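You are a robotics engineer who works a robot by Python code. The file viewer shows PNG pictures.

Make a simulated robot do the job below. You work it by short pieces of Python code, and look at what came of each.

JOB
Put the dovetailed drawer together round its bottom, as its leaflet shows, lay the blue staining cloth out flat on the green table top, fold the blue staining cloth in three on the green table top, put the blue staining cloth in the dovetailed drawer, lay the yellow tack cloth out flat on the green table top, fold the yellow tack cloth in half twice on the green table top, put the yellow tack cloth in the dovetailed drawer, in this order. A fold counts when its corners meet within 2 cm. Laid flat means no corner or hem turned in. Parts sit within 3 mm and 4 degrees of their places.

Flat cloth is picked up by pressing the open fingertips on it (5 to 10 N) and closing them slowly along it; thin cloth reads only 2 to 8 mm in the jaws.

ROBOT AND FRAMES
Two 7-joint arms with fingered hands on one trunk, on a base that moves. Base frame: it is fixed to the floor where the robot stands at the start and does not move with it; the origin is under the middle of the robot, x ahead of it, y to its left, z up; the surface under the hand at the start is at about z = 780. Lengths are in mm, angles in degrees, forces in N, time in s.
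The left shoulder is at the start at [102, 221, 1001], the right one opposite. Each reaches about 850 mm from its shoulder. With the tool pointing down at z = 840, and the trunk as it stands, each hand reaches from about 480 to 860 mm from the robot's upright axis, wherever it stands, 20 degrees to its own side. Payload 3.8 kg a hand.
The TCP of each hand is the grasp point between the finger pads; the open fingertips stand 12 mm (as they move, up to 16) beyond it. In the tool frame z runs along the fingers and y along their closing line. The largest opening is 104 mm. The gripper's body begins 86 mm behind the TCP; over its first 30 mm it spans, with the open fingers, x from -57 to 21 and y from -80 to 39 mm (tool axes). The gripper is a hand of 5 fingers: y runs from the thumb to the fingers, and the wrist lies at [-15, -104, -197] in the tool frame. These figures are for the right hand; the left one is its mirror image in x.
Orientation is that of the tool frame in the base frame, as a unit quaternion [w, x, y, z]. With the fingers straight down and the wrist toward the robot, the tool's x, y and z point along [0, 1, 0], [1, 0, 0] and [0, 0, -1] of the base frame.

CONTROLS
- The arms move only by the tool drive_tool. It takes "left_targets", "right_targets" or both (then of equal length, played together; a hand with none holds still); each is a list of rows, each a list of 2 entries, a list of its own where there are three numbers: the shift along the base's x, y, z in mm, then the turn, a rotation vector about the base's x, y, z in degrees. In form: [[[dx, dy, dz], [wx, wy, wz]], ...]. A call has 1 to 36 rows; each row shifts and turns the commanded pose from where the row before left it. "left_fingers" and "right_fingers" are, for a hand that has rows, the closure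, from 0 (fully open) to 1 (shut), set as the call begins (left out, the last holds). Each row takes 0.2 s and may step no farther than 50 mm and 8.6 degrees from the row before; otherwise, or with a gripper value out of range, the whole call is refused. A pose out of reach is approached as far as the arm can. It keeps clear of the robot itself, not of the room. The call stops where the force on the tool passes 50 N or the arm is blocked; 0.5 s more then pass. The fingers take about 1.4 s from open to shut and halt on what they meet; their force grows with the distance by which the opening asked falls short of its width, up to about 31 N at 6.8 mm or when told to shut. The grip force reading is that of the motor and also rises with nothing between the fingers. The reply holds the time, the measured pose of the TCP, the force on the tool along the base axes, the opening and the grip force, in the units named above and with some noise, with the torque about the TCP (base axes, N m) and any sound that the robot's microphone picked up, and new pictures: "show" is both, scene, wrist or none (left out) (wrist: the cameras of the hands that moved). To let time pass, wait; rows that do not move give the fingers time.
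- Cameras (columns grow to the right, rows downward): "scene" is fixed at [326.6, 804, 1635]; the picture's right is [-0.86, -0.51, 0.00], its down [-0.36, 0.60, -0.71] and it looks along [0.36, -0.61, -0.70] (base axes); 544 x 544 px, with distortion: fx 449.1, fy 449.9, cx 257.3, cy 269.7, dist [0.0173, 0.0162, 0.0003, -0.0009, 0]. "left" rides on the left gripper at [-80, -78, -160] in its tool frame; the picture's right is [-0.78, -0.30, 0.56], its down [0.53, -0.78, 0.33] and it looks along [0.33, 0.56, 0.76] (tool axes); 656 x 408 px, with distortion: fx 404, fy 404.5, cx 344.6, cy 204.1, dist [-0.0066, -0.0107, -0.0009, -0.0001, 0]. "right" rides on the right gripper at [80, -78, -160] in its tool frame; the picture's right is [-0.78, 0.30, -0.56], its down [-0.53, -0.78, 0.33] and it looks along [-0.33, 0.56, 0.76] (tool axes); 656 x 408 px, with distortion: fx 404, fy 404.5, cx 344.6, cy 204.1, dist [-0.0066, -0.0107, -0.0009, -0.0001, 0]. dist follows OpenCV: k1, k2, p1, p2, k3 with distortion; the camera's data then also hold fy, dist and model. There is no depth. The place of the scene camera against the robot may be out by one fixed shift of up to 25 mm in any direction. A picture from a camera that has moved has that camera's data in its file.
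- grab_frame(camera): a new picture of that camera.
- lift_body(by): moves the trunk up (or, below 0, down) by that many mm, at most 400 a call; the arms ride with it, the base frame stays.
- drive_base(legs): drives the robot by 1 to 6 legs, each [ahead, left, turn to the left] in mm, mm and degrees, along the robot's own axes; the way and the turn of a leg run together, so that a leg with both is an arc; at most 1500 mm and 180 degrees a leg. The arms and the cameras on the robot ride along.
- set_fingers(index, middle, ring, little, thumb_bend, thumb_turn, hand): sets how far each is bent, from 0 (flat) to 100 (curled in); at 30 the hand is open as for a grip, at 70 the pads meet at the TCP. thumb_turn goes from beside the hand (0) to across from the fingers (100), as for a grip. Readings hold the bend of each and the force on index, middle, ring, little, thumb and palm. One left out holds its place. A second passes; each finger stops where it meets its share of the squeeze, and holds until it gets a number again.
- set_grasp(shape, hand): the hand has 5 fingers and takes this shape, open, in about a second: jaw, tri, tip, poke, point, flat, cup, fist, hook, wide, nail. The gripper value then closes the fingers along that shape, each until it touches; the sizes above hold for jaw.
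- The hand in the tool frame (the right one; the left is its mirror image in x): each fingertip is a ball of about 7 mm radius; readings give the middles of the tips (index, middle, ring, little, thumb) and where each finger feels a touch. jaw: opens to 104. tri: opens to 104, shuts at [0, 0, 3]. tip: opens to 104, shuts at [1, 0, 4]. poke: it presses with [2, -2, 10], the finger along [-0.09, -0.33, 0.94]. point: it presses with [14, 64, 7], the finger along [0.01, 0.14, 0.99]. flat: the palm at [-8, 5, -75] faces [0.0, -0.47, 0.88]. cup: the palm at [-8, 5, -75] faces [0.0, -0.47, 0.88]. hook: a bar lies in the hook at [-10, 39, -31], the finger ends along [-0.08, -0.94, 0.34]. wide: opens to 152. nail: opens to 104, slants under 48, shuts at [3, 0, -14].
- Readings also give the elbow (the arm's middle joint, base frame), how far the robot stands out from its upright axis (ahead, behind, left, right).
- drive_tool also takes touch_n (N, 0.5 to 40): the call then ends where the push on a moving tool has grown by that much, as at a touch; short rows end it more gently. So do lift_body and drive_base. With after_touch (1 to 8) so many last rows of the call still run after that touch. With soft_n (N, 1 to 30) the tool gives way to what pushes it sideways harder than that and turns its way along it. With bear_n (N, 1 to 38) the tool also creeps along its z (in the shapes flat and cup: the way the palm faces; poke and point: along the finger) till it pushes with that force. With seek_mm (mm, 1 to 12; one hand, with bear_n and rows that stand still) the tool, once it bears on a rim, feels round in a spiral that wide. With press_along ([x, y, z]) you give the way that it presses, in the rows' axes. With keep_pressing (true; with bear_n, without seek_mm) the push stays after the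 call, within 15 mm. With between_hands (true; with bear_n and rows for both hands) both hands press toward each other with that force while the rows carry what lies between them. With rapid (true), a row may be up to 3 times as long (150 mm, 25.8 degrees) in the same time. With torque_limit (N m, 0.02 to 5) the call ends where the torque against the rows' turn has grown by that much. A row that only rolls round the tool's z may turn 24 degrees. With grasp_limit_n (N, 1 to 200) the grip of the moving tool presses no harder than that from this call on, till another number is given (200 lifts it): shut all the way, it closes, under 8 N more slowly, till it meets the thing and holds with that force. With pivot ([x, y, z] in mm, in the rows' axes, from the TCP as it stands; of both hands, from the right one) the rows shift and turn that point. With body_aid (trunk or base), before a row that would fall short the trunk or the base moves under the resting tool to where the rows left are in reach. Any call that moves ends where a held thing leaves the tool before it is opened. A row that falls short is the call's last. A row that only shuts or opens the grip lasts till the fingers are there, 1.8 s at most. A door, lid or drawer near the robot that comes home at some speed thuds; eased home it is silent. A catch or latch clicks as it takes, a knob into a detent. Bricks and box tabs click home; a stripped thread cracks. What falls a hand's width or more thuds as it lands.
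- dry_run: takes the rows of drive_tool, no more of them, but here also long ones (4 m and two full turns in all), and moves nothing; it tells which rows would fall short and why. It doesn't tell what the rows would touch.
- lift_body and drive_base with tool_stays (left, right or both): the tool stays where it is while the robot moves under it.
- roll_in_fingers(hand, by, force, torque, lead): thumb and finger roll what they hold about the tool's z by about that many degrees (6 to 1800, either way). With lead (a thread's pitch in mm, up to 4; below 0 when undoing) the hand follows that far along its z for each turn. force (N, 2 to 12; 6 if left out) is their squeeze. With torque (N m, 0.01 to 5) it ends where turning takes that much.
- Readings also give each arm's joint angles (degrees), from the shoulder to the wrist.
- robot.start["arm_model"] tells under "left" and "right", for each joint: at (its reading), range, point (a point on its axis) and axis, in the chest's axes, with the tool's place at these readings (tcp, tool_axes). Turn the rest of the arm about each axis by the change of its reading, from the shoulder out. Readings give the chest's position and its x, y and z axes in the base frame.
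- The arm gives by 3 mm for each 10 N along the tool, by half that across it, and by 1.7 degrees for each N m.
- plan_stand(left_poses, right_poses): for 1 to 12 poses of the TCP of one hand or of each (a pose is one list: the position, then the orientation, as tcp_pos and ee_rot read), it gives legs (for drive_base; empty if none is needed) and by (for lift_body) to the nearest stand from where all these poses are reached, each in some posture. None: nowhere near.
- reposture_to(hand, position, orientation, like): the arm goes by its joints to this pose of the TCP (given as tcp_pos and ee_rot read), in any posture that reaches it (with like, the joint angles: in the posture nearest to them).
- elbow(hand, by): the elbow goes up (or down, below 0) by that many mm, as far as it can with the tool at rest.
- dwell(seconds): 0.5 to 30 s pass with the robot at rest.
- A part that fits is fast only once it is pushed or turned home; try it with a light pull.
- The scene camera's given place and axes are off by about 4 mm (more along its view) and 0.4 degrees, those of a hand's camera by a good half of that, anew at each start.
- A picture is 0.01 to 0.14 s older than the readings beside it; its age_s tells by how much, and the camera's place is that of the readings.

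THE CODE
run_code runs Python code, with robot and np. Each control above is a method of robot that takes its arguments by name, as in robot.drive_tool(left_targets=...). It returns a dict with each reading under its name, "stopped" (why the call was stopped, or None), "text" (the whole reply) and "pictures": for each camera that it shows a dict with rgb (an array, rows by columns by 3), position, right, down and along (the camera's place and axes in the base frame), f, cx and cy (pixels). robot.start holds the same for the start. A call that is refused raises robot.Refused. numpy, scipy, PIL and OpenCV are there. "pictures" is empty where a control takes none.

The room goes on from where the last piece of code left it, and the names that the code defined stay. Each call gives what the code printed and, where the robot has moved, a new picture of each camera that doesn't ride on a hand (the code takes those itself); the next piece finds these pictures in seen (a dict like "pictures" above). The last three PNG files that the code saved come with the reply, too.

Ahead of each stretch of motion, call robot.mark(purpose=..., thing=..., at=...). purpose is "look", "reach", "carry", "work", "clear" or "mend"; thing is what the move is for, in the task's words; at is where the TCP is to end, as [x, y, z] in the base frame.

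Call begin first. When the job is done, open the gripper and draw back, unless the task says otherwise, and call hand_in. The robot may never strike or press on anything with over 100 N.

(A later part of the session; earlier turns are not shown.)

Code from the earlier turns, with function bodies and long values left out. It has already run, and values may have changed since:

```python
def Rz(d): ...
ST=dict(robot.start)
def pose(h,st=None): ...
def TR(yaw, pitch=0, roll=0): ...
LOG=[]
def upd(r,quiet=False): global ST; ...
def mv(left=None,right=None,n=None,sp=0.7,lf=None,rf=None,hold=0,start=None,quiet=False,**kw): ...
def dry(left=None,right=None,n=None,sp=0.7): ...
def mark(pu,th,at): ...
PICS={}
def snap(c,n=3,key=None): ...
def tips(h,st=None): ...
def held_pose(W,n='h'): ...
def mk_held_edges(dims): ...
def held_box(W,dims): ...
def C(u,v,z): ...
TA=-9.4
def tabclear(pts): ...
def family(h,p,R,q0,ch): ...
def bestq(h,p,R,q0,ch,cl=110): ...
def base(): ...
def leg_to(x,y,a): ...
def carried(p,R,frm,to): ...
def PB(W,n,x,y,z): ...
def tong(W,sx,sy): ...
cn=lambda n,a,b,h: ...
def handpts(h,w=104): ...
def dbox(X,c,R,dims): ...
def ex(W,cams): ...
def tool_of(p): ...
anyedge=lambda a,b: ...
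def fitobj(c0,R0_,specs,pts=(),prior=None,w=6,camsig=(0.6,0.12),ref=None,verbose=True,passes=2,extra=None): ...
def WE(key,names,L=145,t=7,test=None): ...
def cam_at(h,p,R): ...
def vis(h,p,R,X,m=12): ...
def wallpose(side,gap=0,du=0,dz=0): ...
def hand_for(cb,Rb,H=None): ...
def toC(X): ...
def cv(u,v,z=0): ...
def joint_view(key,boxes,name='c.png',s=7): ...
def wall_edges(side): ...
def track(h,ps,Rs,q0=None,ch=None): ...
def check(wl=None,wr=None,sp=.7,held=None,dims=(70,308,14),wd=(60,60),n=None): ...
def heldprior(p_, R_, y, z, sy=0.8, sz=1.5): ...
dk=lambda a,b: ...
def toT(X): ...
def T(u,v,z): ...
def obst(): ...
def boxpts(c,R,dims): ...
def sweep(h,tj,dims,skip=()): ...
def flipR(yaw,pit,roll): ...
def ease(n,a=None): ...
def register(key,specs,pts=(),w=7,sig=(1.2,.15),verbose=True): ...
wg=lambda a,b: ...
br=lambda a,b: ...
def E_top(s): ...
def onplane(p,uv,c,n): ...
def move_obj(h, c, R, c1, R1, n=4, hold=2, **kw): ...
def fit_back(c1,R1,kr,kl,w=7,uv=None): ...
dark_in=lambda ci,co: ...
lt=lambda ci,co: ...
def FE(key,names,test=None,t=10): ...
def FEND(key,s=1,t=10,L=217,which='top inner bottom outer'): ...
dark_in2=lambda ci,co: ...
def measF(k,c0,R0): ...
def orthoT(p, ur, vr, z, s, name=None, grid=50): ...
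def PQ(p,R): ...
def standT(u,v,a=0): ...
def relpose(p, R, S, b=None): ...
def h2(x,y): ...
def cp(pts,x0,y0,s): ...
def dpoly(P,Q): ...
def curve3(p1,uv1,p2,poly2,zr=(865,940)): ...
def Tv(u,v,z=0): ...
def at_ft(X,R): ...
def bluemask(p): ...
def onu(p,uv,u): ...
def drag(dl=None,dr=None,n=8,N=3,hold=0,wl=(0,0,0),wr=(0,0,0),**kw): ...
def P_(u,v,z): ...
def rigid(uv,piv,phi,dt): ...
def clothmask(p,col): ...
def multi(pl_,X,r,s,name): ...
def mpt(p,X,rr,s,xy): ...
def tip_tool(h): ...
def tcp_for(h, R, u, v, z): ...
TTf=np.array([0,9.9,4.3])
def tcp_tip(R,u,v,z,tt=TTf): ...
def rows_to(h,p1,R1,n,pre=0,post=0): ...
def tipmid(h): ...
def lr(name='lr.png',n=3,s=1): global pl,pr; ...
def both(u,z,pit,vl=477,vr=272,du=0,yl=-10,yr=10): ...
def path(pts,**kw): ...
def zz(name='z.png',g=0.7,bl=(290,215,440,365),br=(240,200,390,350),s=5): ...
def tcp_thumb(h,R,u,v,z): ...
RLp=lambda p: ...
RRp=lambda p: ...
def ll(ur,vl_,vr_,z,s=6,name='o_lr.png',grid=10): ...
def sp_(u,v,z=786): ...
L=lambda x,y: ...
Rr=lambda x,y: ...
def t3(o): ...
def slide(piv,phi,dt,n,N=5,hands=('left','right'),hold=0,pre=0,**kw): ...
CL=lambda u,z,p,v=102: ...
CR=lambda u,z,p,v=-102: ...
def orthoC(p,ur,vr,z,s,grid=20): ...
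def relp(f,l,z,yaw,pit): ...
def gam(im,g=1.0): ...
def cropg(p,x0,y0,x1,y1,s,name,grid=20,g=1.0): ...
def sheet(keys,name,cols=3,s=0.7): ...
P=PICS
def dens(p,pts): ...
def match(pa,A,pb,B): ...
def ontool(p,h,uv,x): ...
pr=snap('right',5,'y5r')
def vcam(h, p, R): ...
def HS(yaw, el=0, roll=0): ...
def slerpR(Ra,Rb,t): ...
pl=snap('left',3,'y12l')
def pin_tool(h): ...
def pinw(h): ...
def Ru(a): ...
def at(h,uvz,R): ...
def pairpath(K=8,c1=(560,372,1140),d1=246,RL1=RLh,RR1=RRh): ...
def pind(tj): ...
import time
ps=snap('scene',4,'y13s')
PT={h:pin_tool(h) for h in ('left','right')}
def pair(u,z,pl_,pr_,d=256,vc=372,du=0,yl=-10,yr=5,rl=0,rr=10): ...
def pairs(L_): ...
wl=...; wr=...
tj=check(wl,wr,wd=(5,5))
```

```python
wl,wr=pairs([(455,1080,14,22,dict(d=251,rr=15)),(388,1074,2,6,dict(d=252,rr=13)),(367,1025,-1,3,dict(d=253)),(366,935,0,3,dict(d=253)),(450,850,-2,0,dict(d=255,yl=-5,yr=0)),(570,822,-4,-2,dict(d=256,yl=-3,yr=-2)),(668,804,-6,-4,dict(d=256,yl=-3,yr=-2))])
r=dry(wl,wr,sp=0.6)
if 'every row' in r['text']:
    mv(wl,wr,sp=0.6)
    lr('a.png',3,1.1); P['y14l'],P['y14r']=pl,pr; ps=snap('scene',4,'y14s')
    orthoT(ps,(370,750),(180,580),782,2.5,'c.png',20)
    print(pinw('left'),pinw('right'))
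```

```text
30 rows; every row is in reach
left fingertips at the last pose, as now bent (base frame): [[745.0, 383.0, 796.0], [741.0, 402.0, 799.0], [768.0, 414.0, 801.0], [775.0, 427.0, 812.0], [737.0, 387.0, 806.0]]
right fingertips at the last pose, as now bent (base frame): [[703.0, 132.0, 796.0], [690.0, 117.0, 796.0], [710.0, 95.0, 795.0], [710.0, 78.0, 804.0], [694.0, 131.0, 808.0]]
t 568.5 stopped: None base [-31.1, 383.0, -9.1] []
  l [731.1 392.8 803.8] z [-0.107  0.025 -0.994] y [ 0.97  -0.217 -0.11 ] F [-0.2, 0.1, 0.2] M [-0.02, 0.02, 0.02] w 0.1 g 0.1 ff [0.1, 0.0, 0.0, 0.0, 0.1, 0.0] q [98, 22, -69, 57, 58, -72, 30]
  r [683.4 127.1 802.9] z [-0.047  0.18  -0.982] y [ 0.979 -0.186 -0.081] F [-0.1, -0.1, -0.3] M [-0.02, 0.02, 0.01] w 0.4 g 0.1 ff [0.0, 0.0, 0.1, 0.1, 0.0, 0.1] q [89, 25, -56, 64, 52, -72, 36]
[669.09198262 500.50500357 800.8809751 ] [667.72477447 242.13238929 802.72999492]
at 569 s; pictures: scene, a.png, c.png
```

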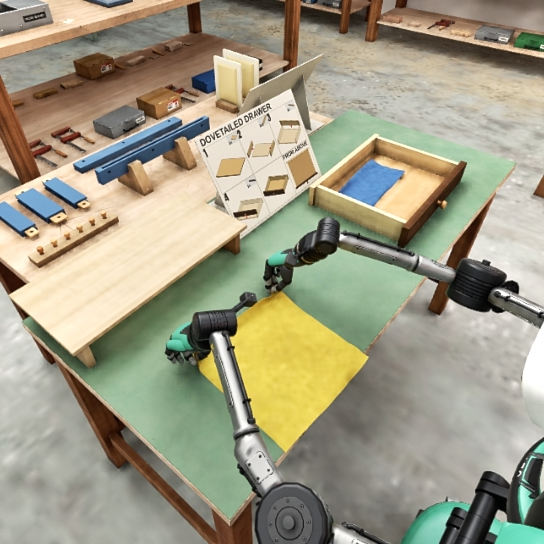

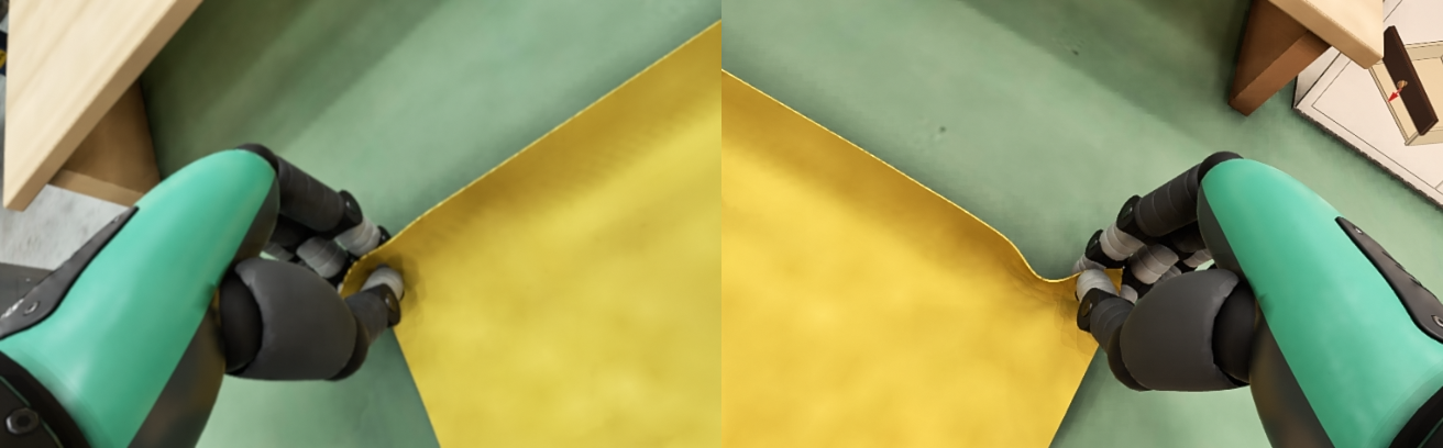

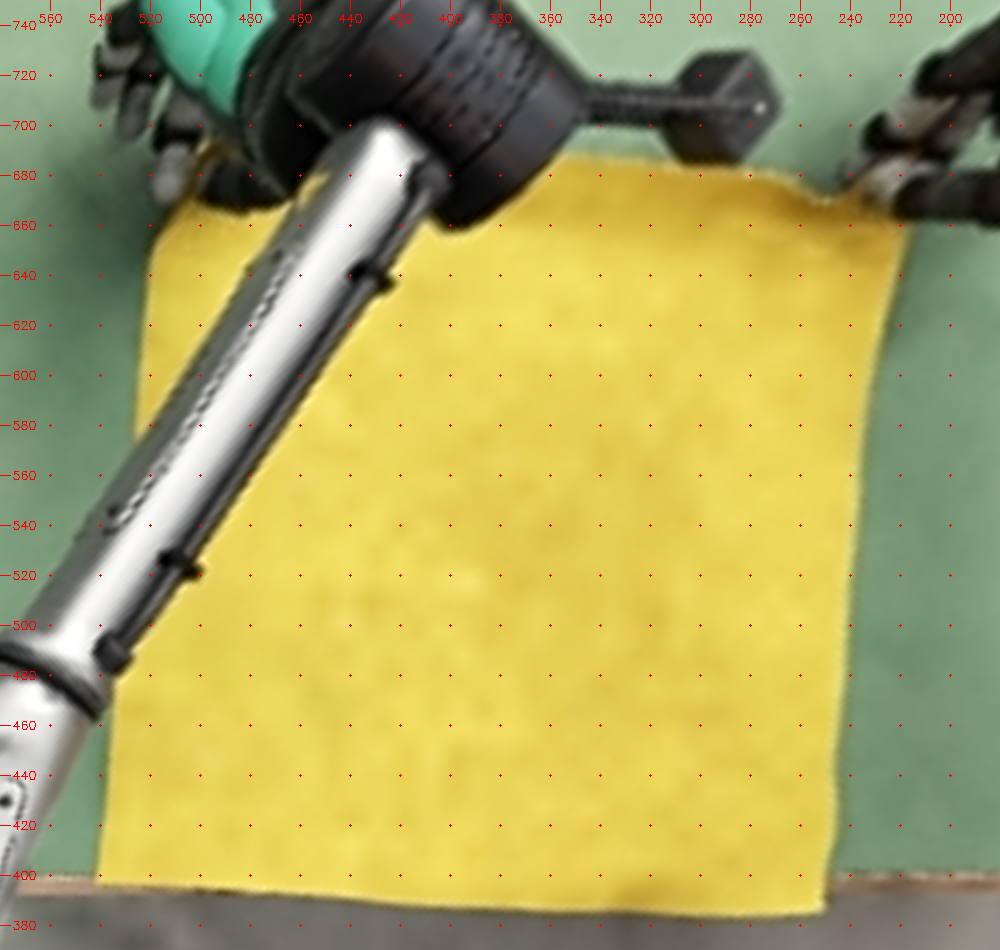

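```python
wl,wr=pairs([(695,799,-4,-2,dict(d=259,vc=387,du=-13,yl=-2,yr=0,rr=8))])
mv(wl,wr,n=5,grasp_limit_n=20)
ps=snap('scene',4,'y15s'); lr('a.png',3,1.1)
orthoT(ps,(370,750),(180,580),782,2.5,'c.png',20)
print(pinw('left'),pinw('right')); print(toT(tips('left')).round(1),toT(tips('right')).round(1))
```

```text
t 570.0 stopped: None base [-31.1, 383.0, -9.1] []
  l [751.6 404.8 801.6] z [-0.074  0.011 -0.997] y [ 0.979 -0.19  -0.075] F [0.1, -1.4, 0.0] M [0.0, 0.04, -0.03] w 0.1 g 0.0 ff [0.0, 0.0, 0.0, 0.1, 0.0, 0.1] q [98, 21, -69, 53, 57, -69, 29]
  r [719.1 137.2 798. ] z [-0.009  0.146 -0.989] y [ 0.986 -0.161 -0.033] F [-0.3, 0.4, -0.3] M [0.03, 0.0, 0.0] w 0.1 g 0.1 ff [0.1, 0.1, 0.1, 0.0, 0.1, 0.0] q [92, 17, -56, 51, 50, -67, 30]
[687.63100917 516.02859022 799.13060771] [701.14597789 258.31657802 798.37752101]
[[691.8 514.8 794.1]
 [686.  533.  796.7]
 [709.5 549.1 798.5]
 [713.  564.4 811. ]
 [681.9 516.9 804.1]] [[706.4 260.3 791.9]
 [696.  242.2 791.7]
 [720.  225.  792.6]
 [722.6 208.8 802.4]
 [696.2 258.2 804. ]]
at 570 s; pictures: scene, a.png, c.png
```

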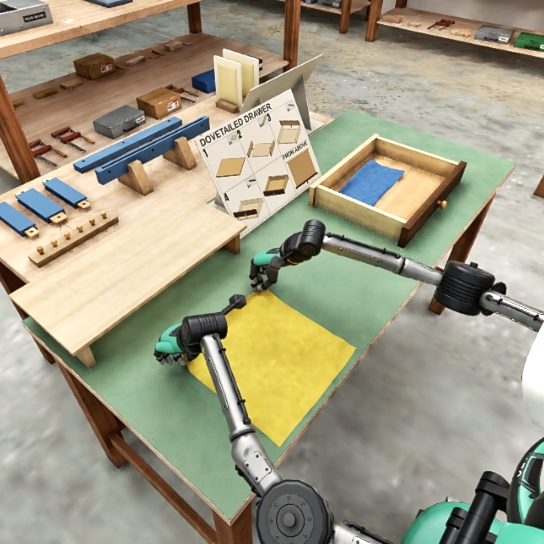

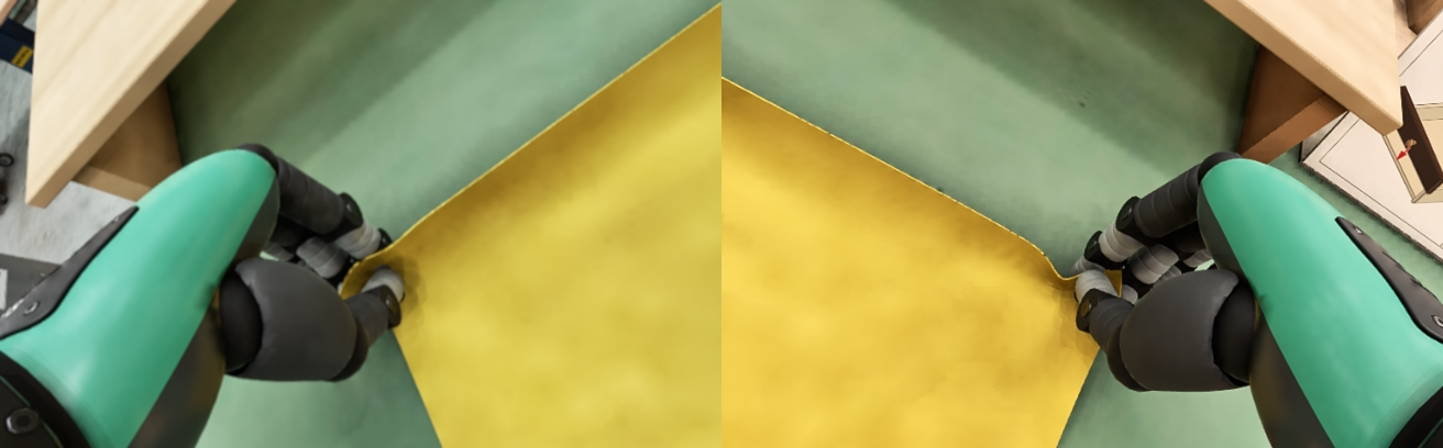

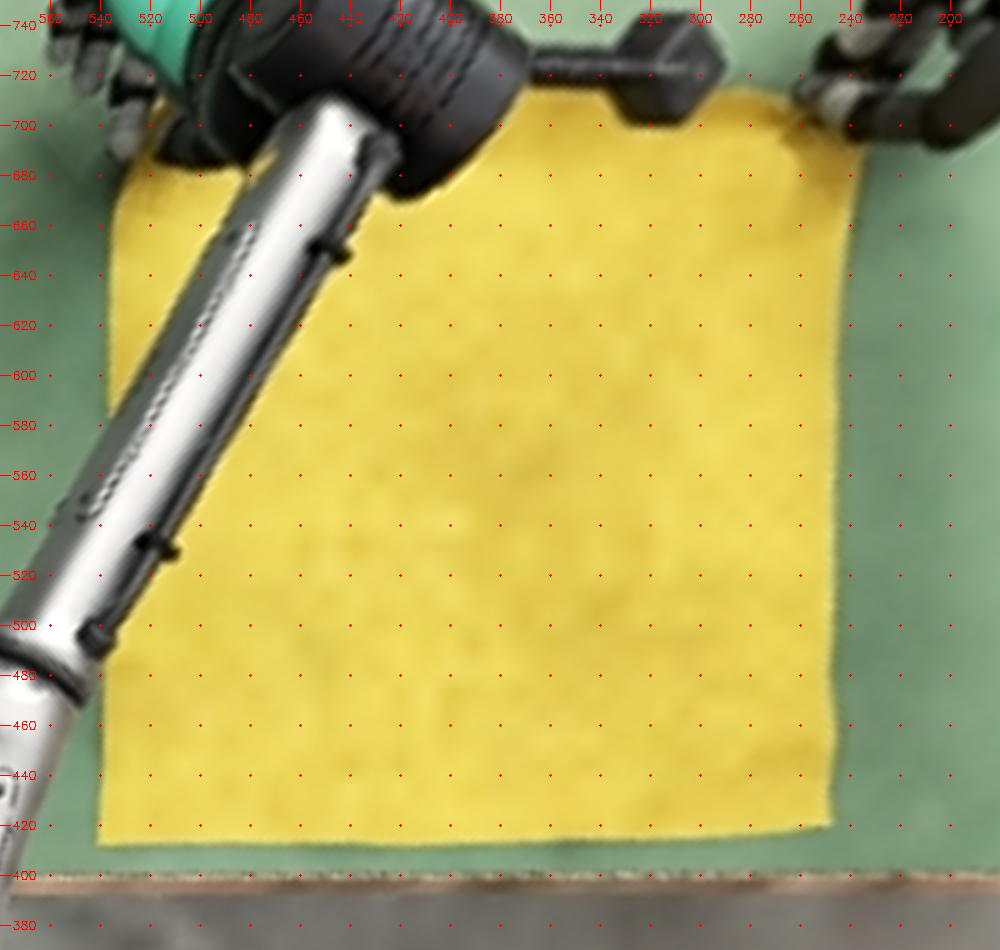

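```python
a={}
for h,yaw in (('left',-2),('right',0)):
    p,R=pose(h); q=toT(p)[0]
    a[h+'_targets']=rows_to(h,T(q[0]+36,q[1],798),TR(TA+yaw,6),6,pre=3)
print(robot.dry_run(**a)['text'][:200])
mark('clear','yellow tack cloth',T(723,255,798))
upd(robot.drive_tool(**a,left_fingers=0.64,right_fingers=0.64))
ps=snap('scene',4,'y16s'); lr('a.png',3,1.1); P['y16l'],P['y16r']=pl,pr
orthoT(ps,(370,750),(180,580),782,2.5,'c.png',20)
print(toT(tips('left')).round(1),toT(tips('right')).round(1))
```

```text
every row is in reach
left fingertips at the last pose, as now bent (base frame): [[803.0, 389.0, 794.0], [799.0, 408.0, 795.0], [825.0, 420.0, 802.0], [829.0, 435.0, 814.0], [792.0, 393.0, 802.0]]
ri
t 572.9 stopped: None base [-31.1, 383.0, -9.1] []
  l [786.6 399.  798.4] z [ 0.1   -0.019 -0.995] y [ 0.974 -0.201  0.102] F [0.5, 0.0, -0.4] M [-0.01, 0.02, -0.02] w 38.4 g 0.0 ff [0.1, 0.1, 0.1, 0.0, 0.0, 0.0] q [98, 21, -71, 52, 52, -57, 32]
  r [755.5 131.8 798.2] z [ 0.109 -0.023 -0.994] y [ 0.981 -0.158  0.111] F [-0.8, 0.4, -0.3] M [0.02, 0.0, 0.02] w 38.0 g 0.0 ff [0.1, 0.1, 0.0, 0.0, 0.0, 0.0] q [95, 12, -61, 43, 41, -59, 30]
[[737.1 515.4 797. ]
 [737.4 533.4 797.1]
 [738.3 549.4 800.6]
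 [739.9 562.8 814.5]
 [684.6 523.9 791.9]] [[750.1 260.2 797.2]
 [750.6 242.3 797.2]
 [750.5 225.5 799.1]
 [750.6 210.  813.3]
 [696.8 252.9 792. ]]
at 573 s; pictures: scene, a.png, c.png
```

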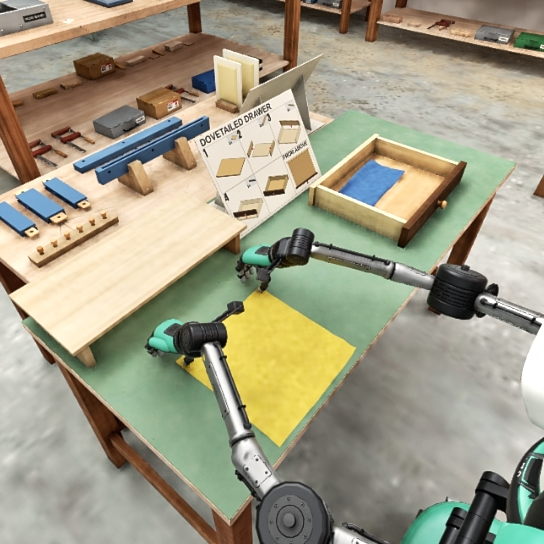

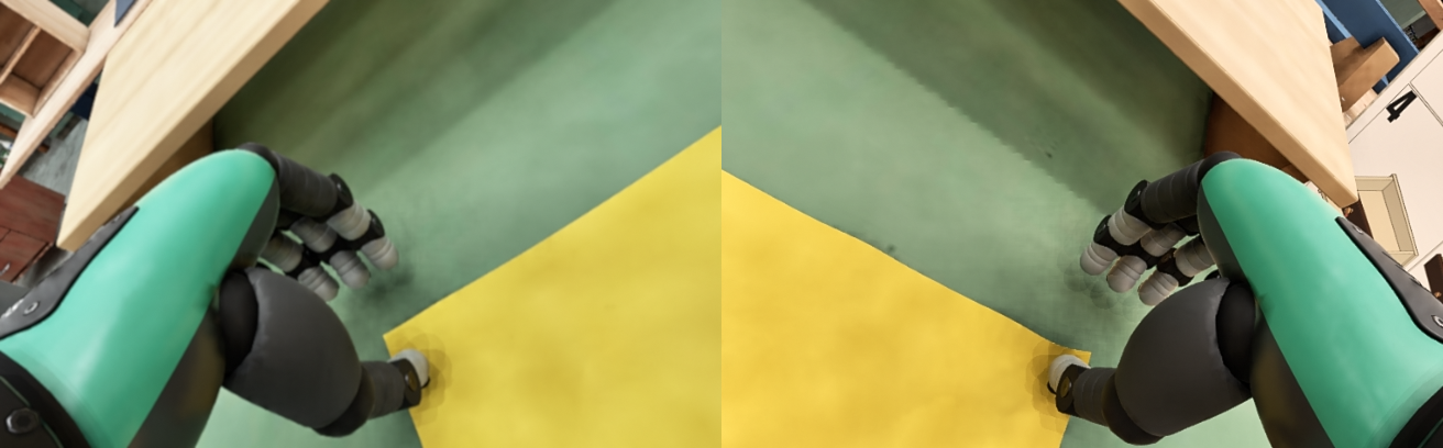

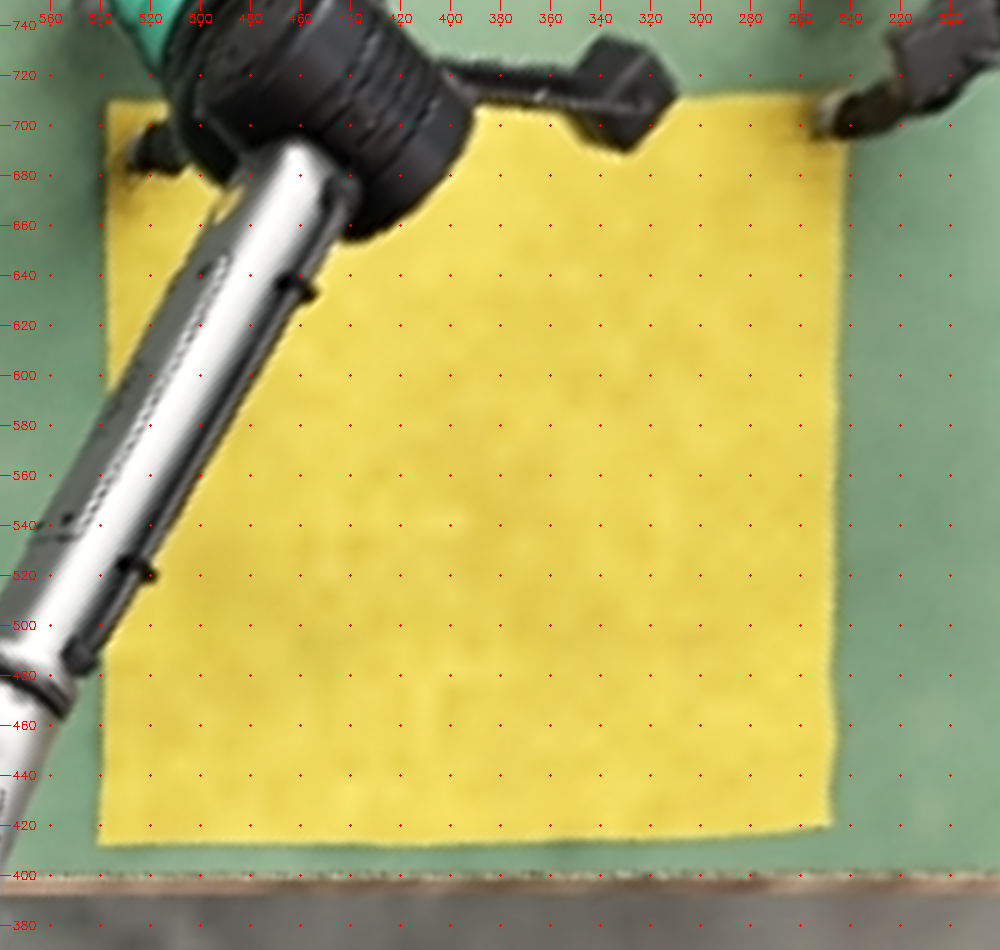

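```python
def pit(R): z=Rz(-TA)@R[:,2]; return np.degrees(np.arctan2(np.hypot(z[0],z[1])*np.sign(z[0]),-z[2]))
for l in LOG:
    if 440<l.get('time_s',0)<500 and 'right_tcp_pos' in l and 'left_tcp_pos' in l:
        p,R=pose('right',l); pL,RL=pose('left',l); t=toT(tips('right',l)); b=l['robot x, y, heading']
        print(l['time_s'],'B',toT([b[0],b[1],0])[0][:2].round(),'R',toT(p)[0].round(),'p%.0f'%pit(R),'L',toT(pL)[0].round(),'tip',((t[0]+t[1])/2).round(),'th',t[4].round(),l['right_bend'][:5],'Fz',l['right_force'][2],l.get('stopped'))
print(TTf)
```

```text
443.7 B [-175.  372.] R [484. 278. 829.] p-7 L [471. 484. 826.] tip [489. 274. 825.] th [483. 274. 827.] [72.0, 68.0, 72.0, 72.0, 70.0] Fz 0.3 None
446.6 B [-175.  372.] R [525. 282. 804.] p-11 L [508. 488. 803.] tip [529. 279. 800.] th [524. 278. 802.] [72.0, 68.0, 72.0, 72.0, 70.0] Fz 0.8 None
452.2 B [-175.  372.] R [558. 285. 806.] p10 L [555. 484. 806.] tip [582. 287. 806.] th [535. 281. 798.] [57.0, 57.0, 58.0, 57.0, 57.0] Fz -0.1 None
454.2 B [-175.  372.] R [408. 262. 850.] p45 L [402. 481. 851.] tip [428. 263. 864.] th [393. 260. 831.] [57.0, 57.0, 58.0, 57.0, 57.0] Fz 0.2 None
456.2 B [-175.  372.] R [521. 292. 803.] p1 L [495. 483. 800.] tip [557. 296. 799.] th [483. 285. 799.] [47.0, 47.0, 47.0, 47.0, 47.0] Fz 0.1 None
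457.5 B [-175.  372.] R [520. 291. 794.] p1 L [496. 484. 795.] tip [557. 295. 790.] th [483. 284. 791.] [47.0, 47.0, 47.0, 47.0, 46.0] Fz 3.3 None
459.4 B [-175.  372.] R [473. 281. 794.] p1 L [473. 476. 795.] tip [510. 280. 790.] th [435. 279. 791.] [47.0, 47.0, 47.0, 47.0, 47.0] Fz 6.7 None
461.5 B [-175.  372.] R [408. 270. 843.] p45 L [407. 479. 843.] tip [437. 273. 866.] th [383. 266. 814.] [47.0, 47.0, 47.0, 47.0, 47.0] Fz 0.1 None
463.4 B [-175.  372.] R [408. 270. 843.] p45 L [462. 480. 799.] tip [437. 273. 866.] th [383. 266. 815.] [47.0, 47.0, 47.0, 47.0, 47.0] Fz 0.5 None
464.5 B [-175.  372.] R [408. 270. 843.] p45 L [462. 480. 799.] tip [437. 273. 866.] th [383. 266. 814.] [47.0, 47.0, 47.0, 47.0, 47.0] Fz -0.2 None
466.6 B [-175.  372.] R [408. 270. 843.] p45 L [470. 479. 794.] tip [437. 273. 866.] th [383. 266. 814.] [47.0, 47.0, 47.0, 47.0, 47.0] Fz 0.3 None
467.7 B [-175.  372.] R [408. 270. 843.] p45 L [478. 480. 793.] tip [437. 273. 866.] th [383. 266. 814.] [47.0, 47.0, 47.0, 47.0, 47.0] Fz -0.3 None
468.7 B [-175.  372.] R [408. 270. 843.] p45 L [479. 480. 819.] tip [437. 273. 866.] th [383. 266. 814.] [47.0, 47.0, 47.0, 47.0, 47.0] Fz 0.0 None
470.4 B [-175.  372.] R [408. 270. 843.] p45 L [406. 475. 849.] tip [437. 273. 866.] th [383. 266. 814.] [47.0, 47.0, 47.0, 47.0, 47.0] Fz 0.0 None
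472.3 B [-175.  372.] R [408. 270. 843.] p45 L [460. 498. 802.] tip [437. 273. 866.] th [383. 266. 814.] [47.0, 47.0, 47.0, 47.0, 47.0] Fz 0.3 None
473.8 B [-175.  372.] R [408. 270. 843.] p45 L [463. 493. 792.] tip [437. 273. 866.] th [383. 266. 814.] [47.0, 47.0, 47.0, 47.0, 47.0] Fz -0.3 None
475.0 B [-175.  372.] R [407. 270. 843.] p45 L [461. 494. 796.] tip [437. 273. 866.] th [383. 266. 815.] [47.0, 47.0, 47.0, 47.0, 47.0] Fz 1.1 None
476.4 B [-175.  372.] R [408. 270. 843.] p45 L [461. 494. 811.] tip [437. 273. 866.] th [383. 266. 814.] [47.0, 47.0, 47.0, 47.0, 47.0] Fz -0.8 stopped in row 2 (left hand): the held thing left the tool; the commanded pose is now the measured one
478.4 B [-175.  372.] R [408. 270. 843.] p45 L [409. 476. 851.] tip [437. 273. 866.] th [383. 266. 814.] [47.0, 47.0, 47.0, 47.0, 47.0] Fz -0.3 None
479.6 B [-175.  372.] R [408. 270. 843.] p45 L [409. 477. 851.] tip [437. 273. 866.] th [383. 266. 814.] [47.0, 47.0, 47.0, 47.0, 47.0] Fz 0.1 None
480.9 B [-175.  372.] R [408. 270. 843.] p45 L [409. 477. 851.] tip [420. 270. 849.] th [366. 258. 799.] [63.0, 66.0, 45.0, 45.0, 33.0] Fz 0.4 None
482.3 B [-175.  372.] R [417. 272. 791.] p50 L [421. 474. 791.] tip [427. 271. 796.] th [380. 261. 744.] [68.0, 68.0, 45.0, 45.0, 33.0] Fz -0.8 None
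484.4 B [-175.  372.] R [392. 270. 785.] p50 L [392. 474. 785.] tip [403. 270. 791.] th [355. 260. 737.] [66.0, 67.0, 45.0, 45.0, 33.0] Fz 2.8 None
485.5 B [-175.  372.] R [392. 270. 785.] p50 L [392. 472. 784.] tip [403. 270. 791.] th [355. 260. 737.] [66.0, 67.0, 45.0, 45.0, 33.0] Fz 2.8 None
486.9 B [-175.  372.] R [393. 271. 785.] p50 L [392. 473. 785.] tip [407. 271. 794.] th [393. 276. 785.] [61.0, 63.0, 45.0, 45.0, 75.0] Fz 3.4 None
488.0 B [-175.  372.] R [396. 270. 814.] p40 L [395. 474. 813.] tip [411. 270. 819.] th [396. 277. 817.] [60.0, 65.0, 45.0, 45.0, 76.0] Fz 0.0 None
490.7 B [-175.  372.] R [559. 271. 984.] p25 L [560. 476. 986.] tip [575. 271. 985.] th [559. 278. 986.] [60.0, 66.0, 45.0, 45.0, 76.0] Fz -0.2 None
496.0 B [ 103. -359.] R [ 839. -450.  984.] p25 L [ 838. -245.  985.] tip [ 855. -449.  985.] th [ 839. -443.  986.] [60.0, 66.0, 45.0, 45.0, 76.0] Fz 0.3 None
498.6 B [ 103. -359.] R [ 839. -451.  980.] p25 L [ 839. -247.  984.] tip [ 855. -450.  981.] th [ 840. -444.  982.] [59.0, 66.0, 45.0, 45.0, 76.0] Fz 0.5 None
[0.  9.9 4.3]
at 573 s; pictures: none, as the robot has not moved
```

```python
print(len(LOG), LOG[0].get('time_s'))
for l in LOG:
    if l.get('time_s',0)<446 and l.get('time_s',0)>330 and 'right_tcp_pos' in l and 'left_tcp_pos' in l:
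        p,R=pose('right',l); pL,RL=pose('left',l); t=toT(tips('right',l)); b=l['robot x, y, heading']
        print(l['time_s'],'R',toT(p)[0].round(),'p%.0f'%pit(R),'L',toT(pL)[0].round(),'p%.0f'%pit(RL),l['right_bend'][0],l['right_bend'][4],l['left_bend'][0],l['left_bend'][4])
print([ (k,PICS[k]['st']['time_s']) for k in PICS if k[0] in 'hslr' and k[-1] in 's0123456789' and 'st' in PICS[k] and PICS[k]['st'].get('time_s',0)>330])
```

```text
243 2.9
331.4 R [401. 214. 797.] p-4 L [693. 471. 870.] p20 58.0 57.0 58.0 57.0
332.4 R [402. 216. 794.] p-4 L [693. 471. 869.] p20 58.0 57.0 58.0 57.0
334.1 R [440. 189. 832.] p-1 L [693. 471. 870.] p20 58.0 57.0 58.0 57.0
336.6 R [560. 256. 798.] p-1 L [660. 406. 795.] p-1 34.0 34.0 35.0 35.0
337.5 R [561. 256. 793.] p-1 L [660. 405. 792.] p-1 34.0 34.0 35.0 35.0
341.3 R [655. 438. 792.] p1 L [653. 617. 793.] p1 34.0 35.0 38.0 35.0
342.3 R [655. 450. 791.] p1 L [651. 631. 792.] p1 34.0 34.0 38.0 35.0
345.0 R [655. 403. 793.] p1 L [652. 582. 793.] p1 39.0 36.0 38.0 36.0
348.2 R [543. 278. 792.] p1 L [639. 431. 792.] p1 38.0 38.0 38.0 35.0
349.5 R [543. 279. 792.] p1 L [648. 431. 791.] p1 38.0 37.0 30.0 15.0
351.1 R [544. 279. 792.] p1 L [662. 432. 816.] p1 38.0 37.0 30.0 10.0
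352.6 R [544. 279. 792.] p1 L [733. 451. 798.] p1 38.0 37.0 51.0 49.0
353.4 R [544. 279. 792.] p1 L [733. 452. 793.] p1 38.0 37.0 51.0 51.0
354.7 R [543. 278. 792.] p1 L [742. 452. 792.] p1 38.0 37.0 44.0 42.0
356.5 R [543. 278. 792.] p1 L [743. 450. 793.] p-0 38.0 37.0 53.0 53.0
357.9 R [543. 278. 792.] p1 L [749. 451. 792.] p-0 38.0 37.0 38.0 38.0
359.1 R [546. 280. 803.] p1 L [748. 451. 802.] p-0 34.0 34.0 38.0 38.0
361.4 R [571. 215. 875.] p35 L [584. 431. 876.] p35 50.0 50.0 50.0 51.0
363.1 R [429. 262. 876.] p35 L [441. 480. 878.] p35 50.0 50.0 50.0 51.0
365.0 R [428. 262. 876.] p35 L [441. 479. 877.] p35 50.0 50.0 68.0 17.0
366.3 R [429. 262. 876.] p35 L [441. 479. 877.] p35 61.0 30.0 68.0 15.0
368.0 R [426. 273. 788.] p45 L [446. 474. 789.] p33 68.0 29.0 68.0 14.0
370.2 R [393. 273. 783.] p45 L [393. 474. 784.] p45 67.0 34.0 67.0 13.0
371.7 R [393. 273. 783.] p45 L [393. 474. 784.] p45 67.0 34.0 67.0 63.0
372.8 R [393. 273. 783.] p45 L [393. 474. 784.] p45 67.0 62.0 67.0 63.0
374.3 R [387. 274. 785.] p45 L [388. 474. 788.] p45 70.0 70.0 71.0 70.0
378.1 R [488. 273. 848.] p-7 L [486. 475. 848.] p-7 71.0 70.0 71.0 70.0
379.5 R [513. 279. 801.] p-10 L [513. 487. 801.] p-10 71.0 70.0 70.0 70.0
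384.6 R [547. 283. 801.] p10 L [549. 481. 800.] p10 58.0 58.0 58.0 58.0
386.7 R [416. 275. 833.] p45 L [413. 481. 833.] p45 58.0 58.0 58.0 58.0
387.9 R [418. 275. 833.] p45 L [414. 481. 833.] p45 58.0 58.0 65.0 35.0
389.2 R [418. 275. 833.] p45 L [414. 481. 833.] p45 65.0 35.0 68.0 34.0
390.5 R [418. 275. 789.] p45 L [419. 480. 790.] p45 67.0 29.0 68.0 34.0
392.5 R [394. 278. 784.] p45 L [392. 482. 784.] p45 66.0 29.0 67.0 34.0
394.1 R [394. 278. 784.] p45 L [392. 482. 784.] p45 66.0 34.0 67.0 62.0
395.4 R [394. 278. 784.] p45 L [392. 482. 784.] p45 66.0 63.0 67.0 63.0
397.4 R [388. 277. 785.] p45 L [388. 481. 786.] p45 72.0 70.0 70.0 70.0
410.2 R [388. 277. 785.] p45 L [388. 481. 786.] p45 72.0 70.0 61.0 67.0
411.2 R [388. 277. 785.] p45 L [383. 482. 784.] p45 72.0 70.0 48.0 67.0
414.2 R [388. 277. 785.] p45 L [398. 481. 787.] p45 72.0 70.0 30.0 68.0
416.3 R [388. 277. 785.] p45 L [393. 482. 787.] p45 72.0 70.0 53.0 74.0
420.2 R [388. 277. 785.] p45 L [374. 481. 799.] p45 72.0 70.0 55.0 55.0
422.5 R [388. 277. 785.] p45 L [491. 503. 816.] p15 72.0 70.0 55.0 55.0
423.3 R [388. 277. 785.] p45 L [498. 505. 800.] p15 72.0 70.0 55.0 55.0
425.0 R [388. 277. 785.] p45 L [517. 504. 800.] p15 72.0 70.0 55.0 54.0
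426.4 R [388. 277. 785.] p45 L [521. 503. 793.] p-1 72.0 70.0 55.0 54.0
427.5 R [388. 277. 785.] p45 L [526. 505. 792.] p-0 72.0 70.0 50.0 51.0
429.7 R [388. 277. 785.] p45 L [395. 481. 816.] p45 72.0 70.0 51.0 51.0
430.8 R [388. 277. 785.] p45 L [395. 481. 815.] p45 72.0 70.0 65.0 36.0
432.1 R [388. 277. 785.] p45 L [396. 482. 787.] p55 72.0 70.0 69.0 36.0
433.0 R [388. 277. 785.] p45 L [396. 483. 784.] p55 72.0 70.0 69.0 36.0
433.8 R [388. 277. 785.] p45 L [397. 484. 782.] p55 72.0 70.0 68.0 36.0
434.7 R [388. 277. 785.] p45 L [397. 484. 782.] p55 72.0 70.0 67.0 66.0
435.9 R [388. 277. 785.] p45 L [393. 482. 784.] p43 72.0 70.0 66.0 66.0
436.7 R [388. 277. 785.] p45 L [393. 482. 784.] p43 72.0 70.0 65.0 71.0
437.8 R [388. 277. 785.] p45 L [396. 483. 789.] p43 72.0 70.0 66.0 72.0
439.2 R [378. 278. 812.] p36 L [387. 482. 812.] p36 72.0 70.0 66.0 72.0
443.7 R [484. 278. 829.] p-7 L [471. 484. 826.] p-7 72.0 70.0 66.0 72.0
[('s0', 334.1), ('l0', 334.1), ('r0', 334.1), ('s1', 341.3), ('l1', 341.3), ('s2', 342.3), ('l2', 342.3), ('s3', 345.0), ('l3', 345.0), ('s4', 348.2), ('l4', 348.2), ('s5', 349.5), ('l5', 349.5), ('s6', 357.9), ('l6', 357.9), ('s7', 363.1), ('l7', 363.1), ('r7', 363.1), ('l8', 368.0), ('r8', 368.0)]
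at 573 s; pictures: none, as the robot has not moved
```

```python
wl=[(T(715,517,825),TR(TA-3,9)),(T(620,508,870),TR(TA-7,28)),(T(512,499,858),TR(TA-10,45))]
wr=[(T(716,256,825),TR(TA+2,9)),(T(620,252,870),TR(TA+6,28)),(T(514,247,858),TR(TA+10,45))]
r=dry(wl,wr)
mark('clear','yellow tack cloth',T(428,268,858))
mv(wl,wr,lf=0.6,rf=0.6,grasp_limit_n=20)
upd(robot.drive_base(legs=[leg_to(*standT(-180,393))]))
print(toT(np.r_[base()[:2],0]),toT(pose('left')[0]),toT(pose('right')[0]))
ps=snap('scene',6,'y17s'); lr('a.png',3,1.1); P['y17l'],P['y17r']=pl,pr
orthoT(ps,(370,750),(180,580),782,2.5,'c.png',20)
ll((390,520),(450,580),(210,340),782,5,'b.png',10)
```

```text
9 rows; every row is in reach
left fingertips at the last pose, as now bent (base frame): [[605.0, 397.0, 874.0], [611.0, 414.0, 874.0], [614.0, 430.0, 876.0], [612.0, 445.0, 888.0], [571.0, 415.0, 837.0]]
right fingertips at the last pose, as now bent (base frame): [[569.0, 166.0, 874.0], [569.0, 149.0, 874.0], [568.0, 132.0, 877.0], [559.0, 117.0, 886.0], [530.0, 160.0, 837.0]]
t 575.2 stopped: None base [-31.1, 383.0, -9.1] []
  l [586.3 408.3 858.5] z [ 0.67  -0.236 -0.704] y [ 0.664 -0.234  0.71 ] F [0.4, 0.4, 0.2] M [-0.02, -0.02, -0.02] w 41.2 g 0.0 ff [0.0, 0.0, 0.0, 0.0, 0.1, 0.1] q [72, 62, -69, 131, -9, -57, 82]
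  r [547.  161.6 858.9] z [ 0.702  0.012 -0.712] y [0.712 0.003 0.702] F [-0.3, 0.7, 0.2] M [-0.01, 0.01, -0.02] w 41.0 g 0.0 ff [0.0, 0.0, 0.0, 0.0, 0.0, 0.0] q [63, 59, -59, 131, -8, -56, 76]
t 576.9 stopped: None base [-109.5, 417.8, -9.4] []
  l [505.1 440.1 857.4] z [ 0.669 -0.237 -0.704] y [ 0.664 -0.235  0.71 ] F [0.0, -0.3, -0.1] M [-0.01, 0.03, -0.03] w 41.2 g 0.1 ff [0.0, 0.1, 0.0, 0.0, 0.1, 0.1] q [72, 62, -69, 131, -9, -57, 82]
  r [464.9 193.9 857.5] z [ 0.703  0.01  -0.711] y [ 0.712 -0.001  0.703] F [0.6, -0.9, 0.9] M [-0.02, -0.01, -0.02] w 41.0 g 0.0 ff [0.0, 0.0, 0.0, 0.0, 0.0, 0.0] q [63, 59, -59, 131, -7, -56, 76]
[[-176.26723872  394.30565625    0.        ]] [[426.43784285 516.68635185 857.4       ]] [[426.98849385 267.22658198 857.5       ]]
at 577 s; pictures: scene, a.png, c.png, b.png
```

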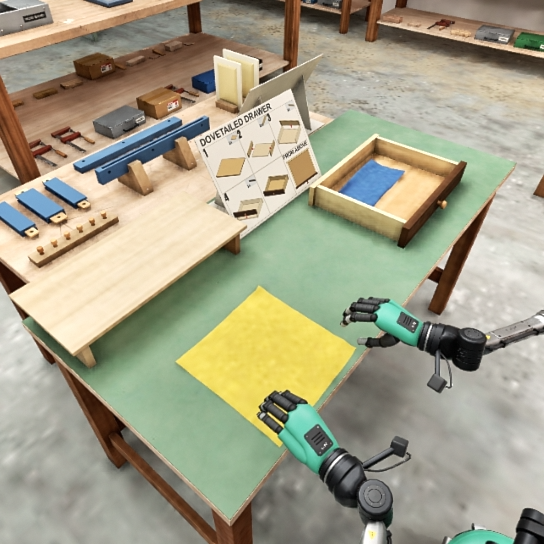

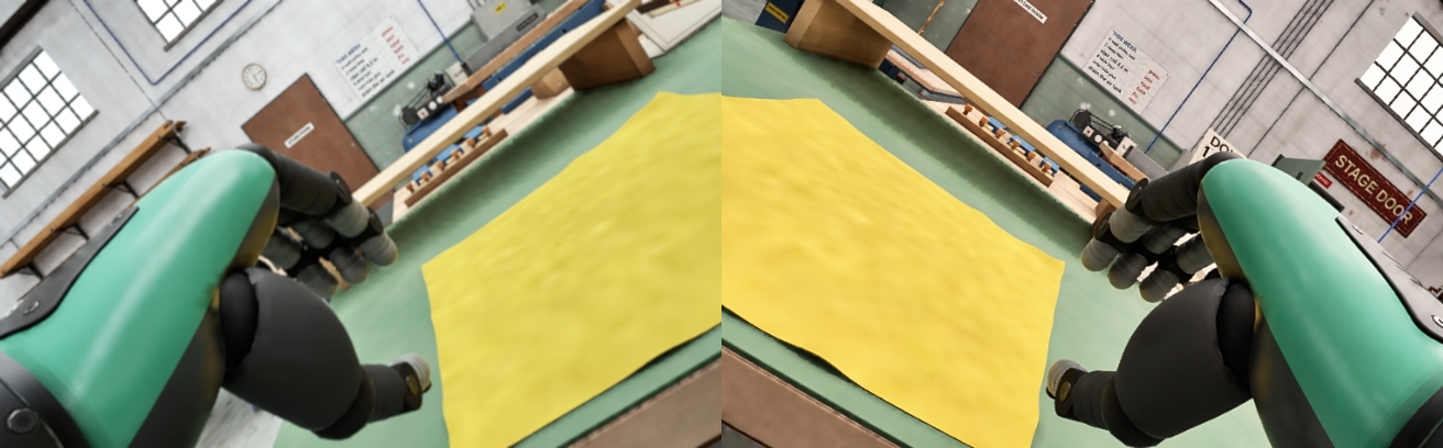

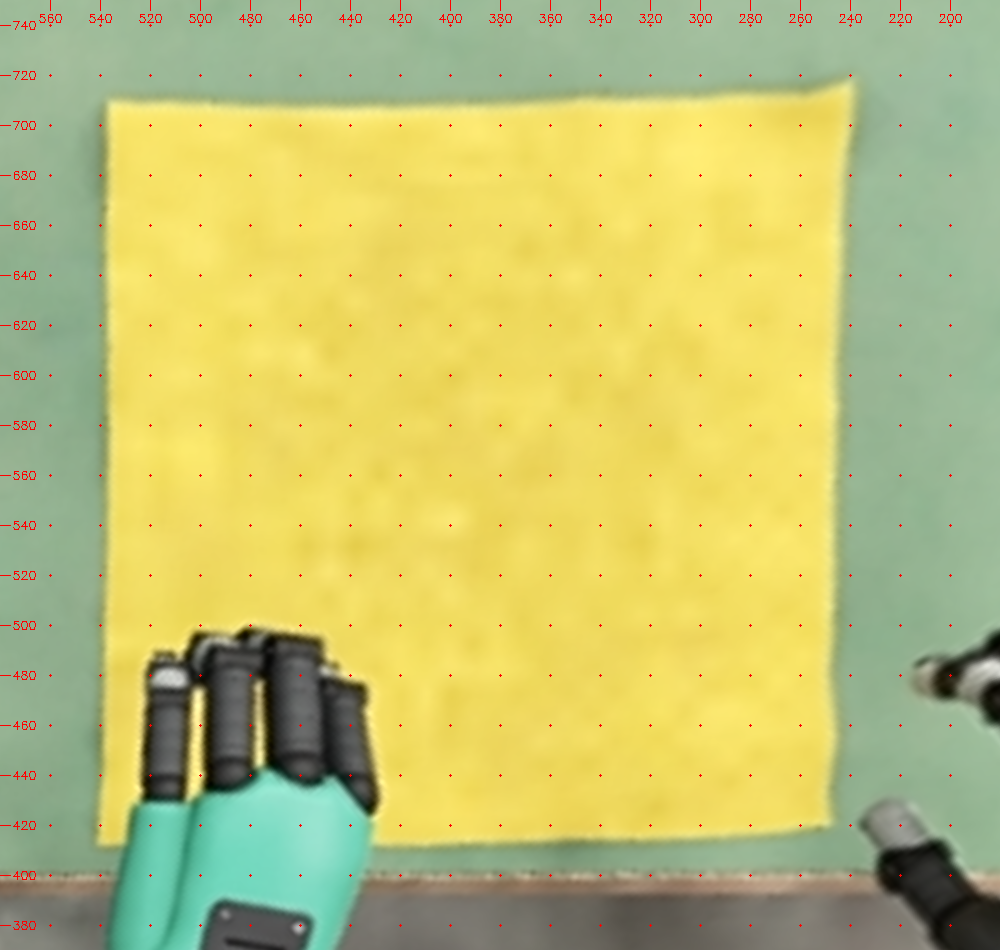

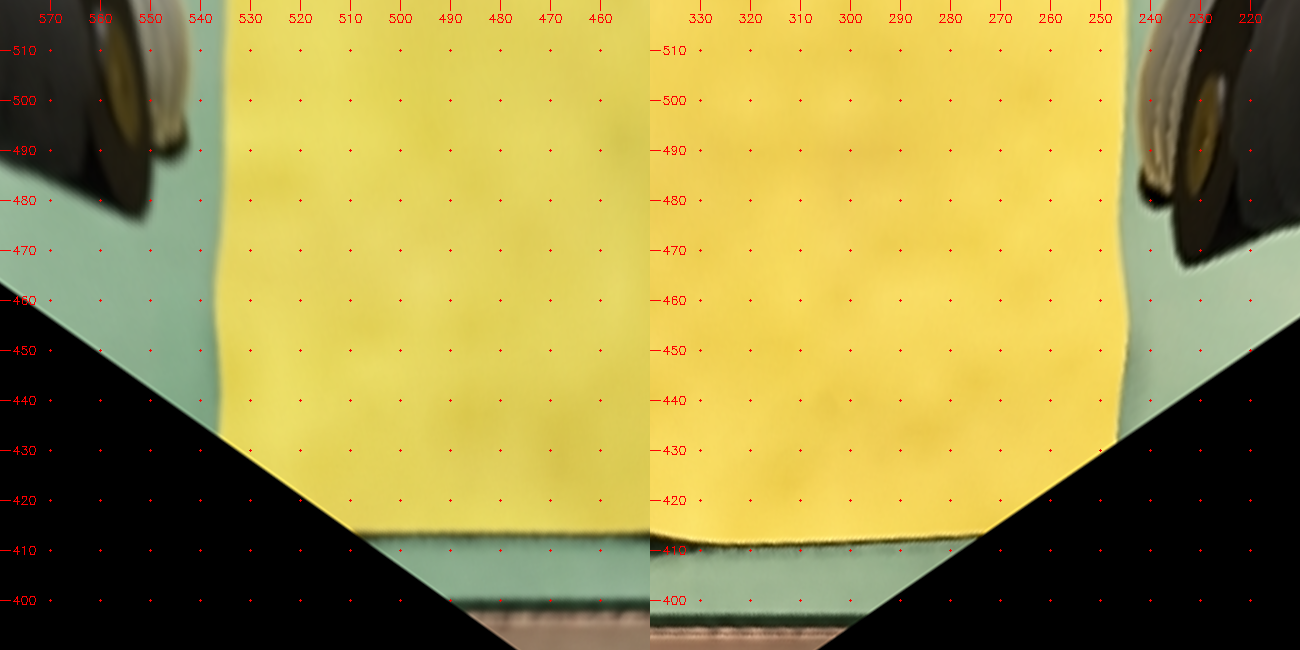

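```python
gl=tcp_tip(RLp(47),433,515,795); gr=tcp_tip(RRp(47),435.5,268,795)
mark('reach','yellow tack cloth',gr)
for h in ('left','right'): upd(robot.set_fingers(index=68,middle=68,ring=45,little=45,thumb_bend=22,hand=h),True)
mv([(gl,RLp(47))],[(gr,RRp(47))],n=6,grasp_limit_n=10)
for h in ('left','right'): print(h,ST[h+'_bend'],toT(tips(h)).round(1).tolist())
lr('a.png',3,1.1); ll((380,480),(470,570),(210,310),782,6,'b.png',10)
```

```text
t 581.1 stopped: None base [-109.4, 417.7, -9.4] []
  l [502.1 439.3 788.9] z [ 0.687 -0.247 -0.684] y [ 0.645 -0.226  0.73 ] F [0.2, -0.5, -0.3] M [-0.02, -0.01, -0.01] w 60.7 g 0.0 ff [0.0, 0.1, 0.1, 0.0, 0.0, 0.1] q [62, 59, -71, 126, -27, -54, 91]
  r [465.  196.  792.5] z [ 0.73   0.009 -0.683] y [0.683 0.002 0.73 ] F [0.0, 0.1, 0.4] M [-0.01, 0.0, 0.0] w 61.2 g 0.1 ff [0.1, 0.1, 0.0, 0.1, 0.1, 0.0] q [53, 57, -61, 126, -26, -52, 85]
left [68.0, 68.0, 45.0, 45.0, 27.0, 100.0] [[432.3, 508.0, 793.4], [434.9, 524.1, 793.3], [455.7, 538.3, 818.6], [450.8, 553.2, 827.7], [380.7, 528.9, 742.4]]
right [68.0, 68.0, 45.0, 47.0, 27.0, 100.0] [[435.4, 277.1, 797.2], [438.3, 260.3, 797.7], [459.2, 245.9, 820.8], [451.6, 230.5, 826.7], [383.6, 256.4, 745.7]]
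at 581 s; pictures: scene, a.png, b.png
```

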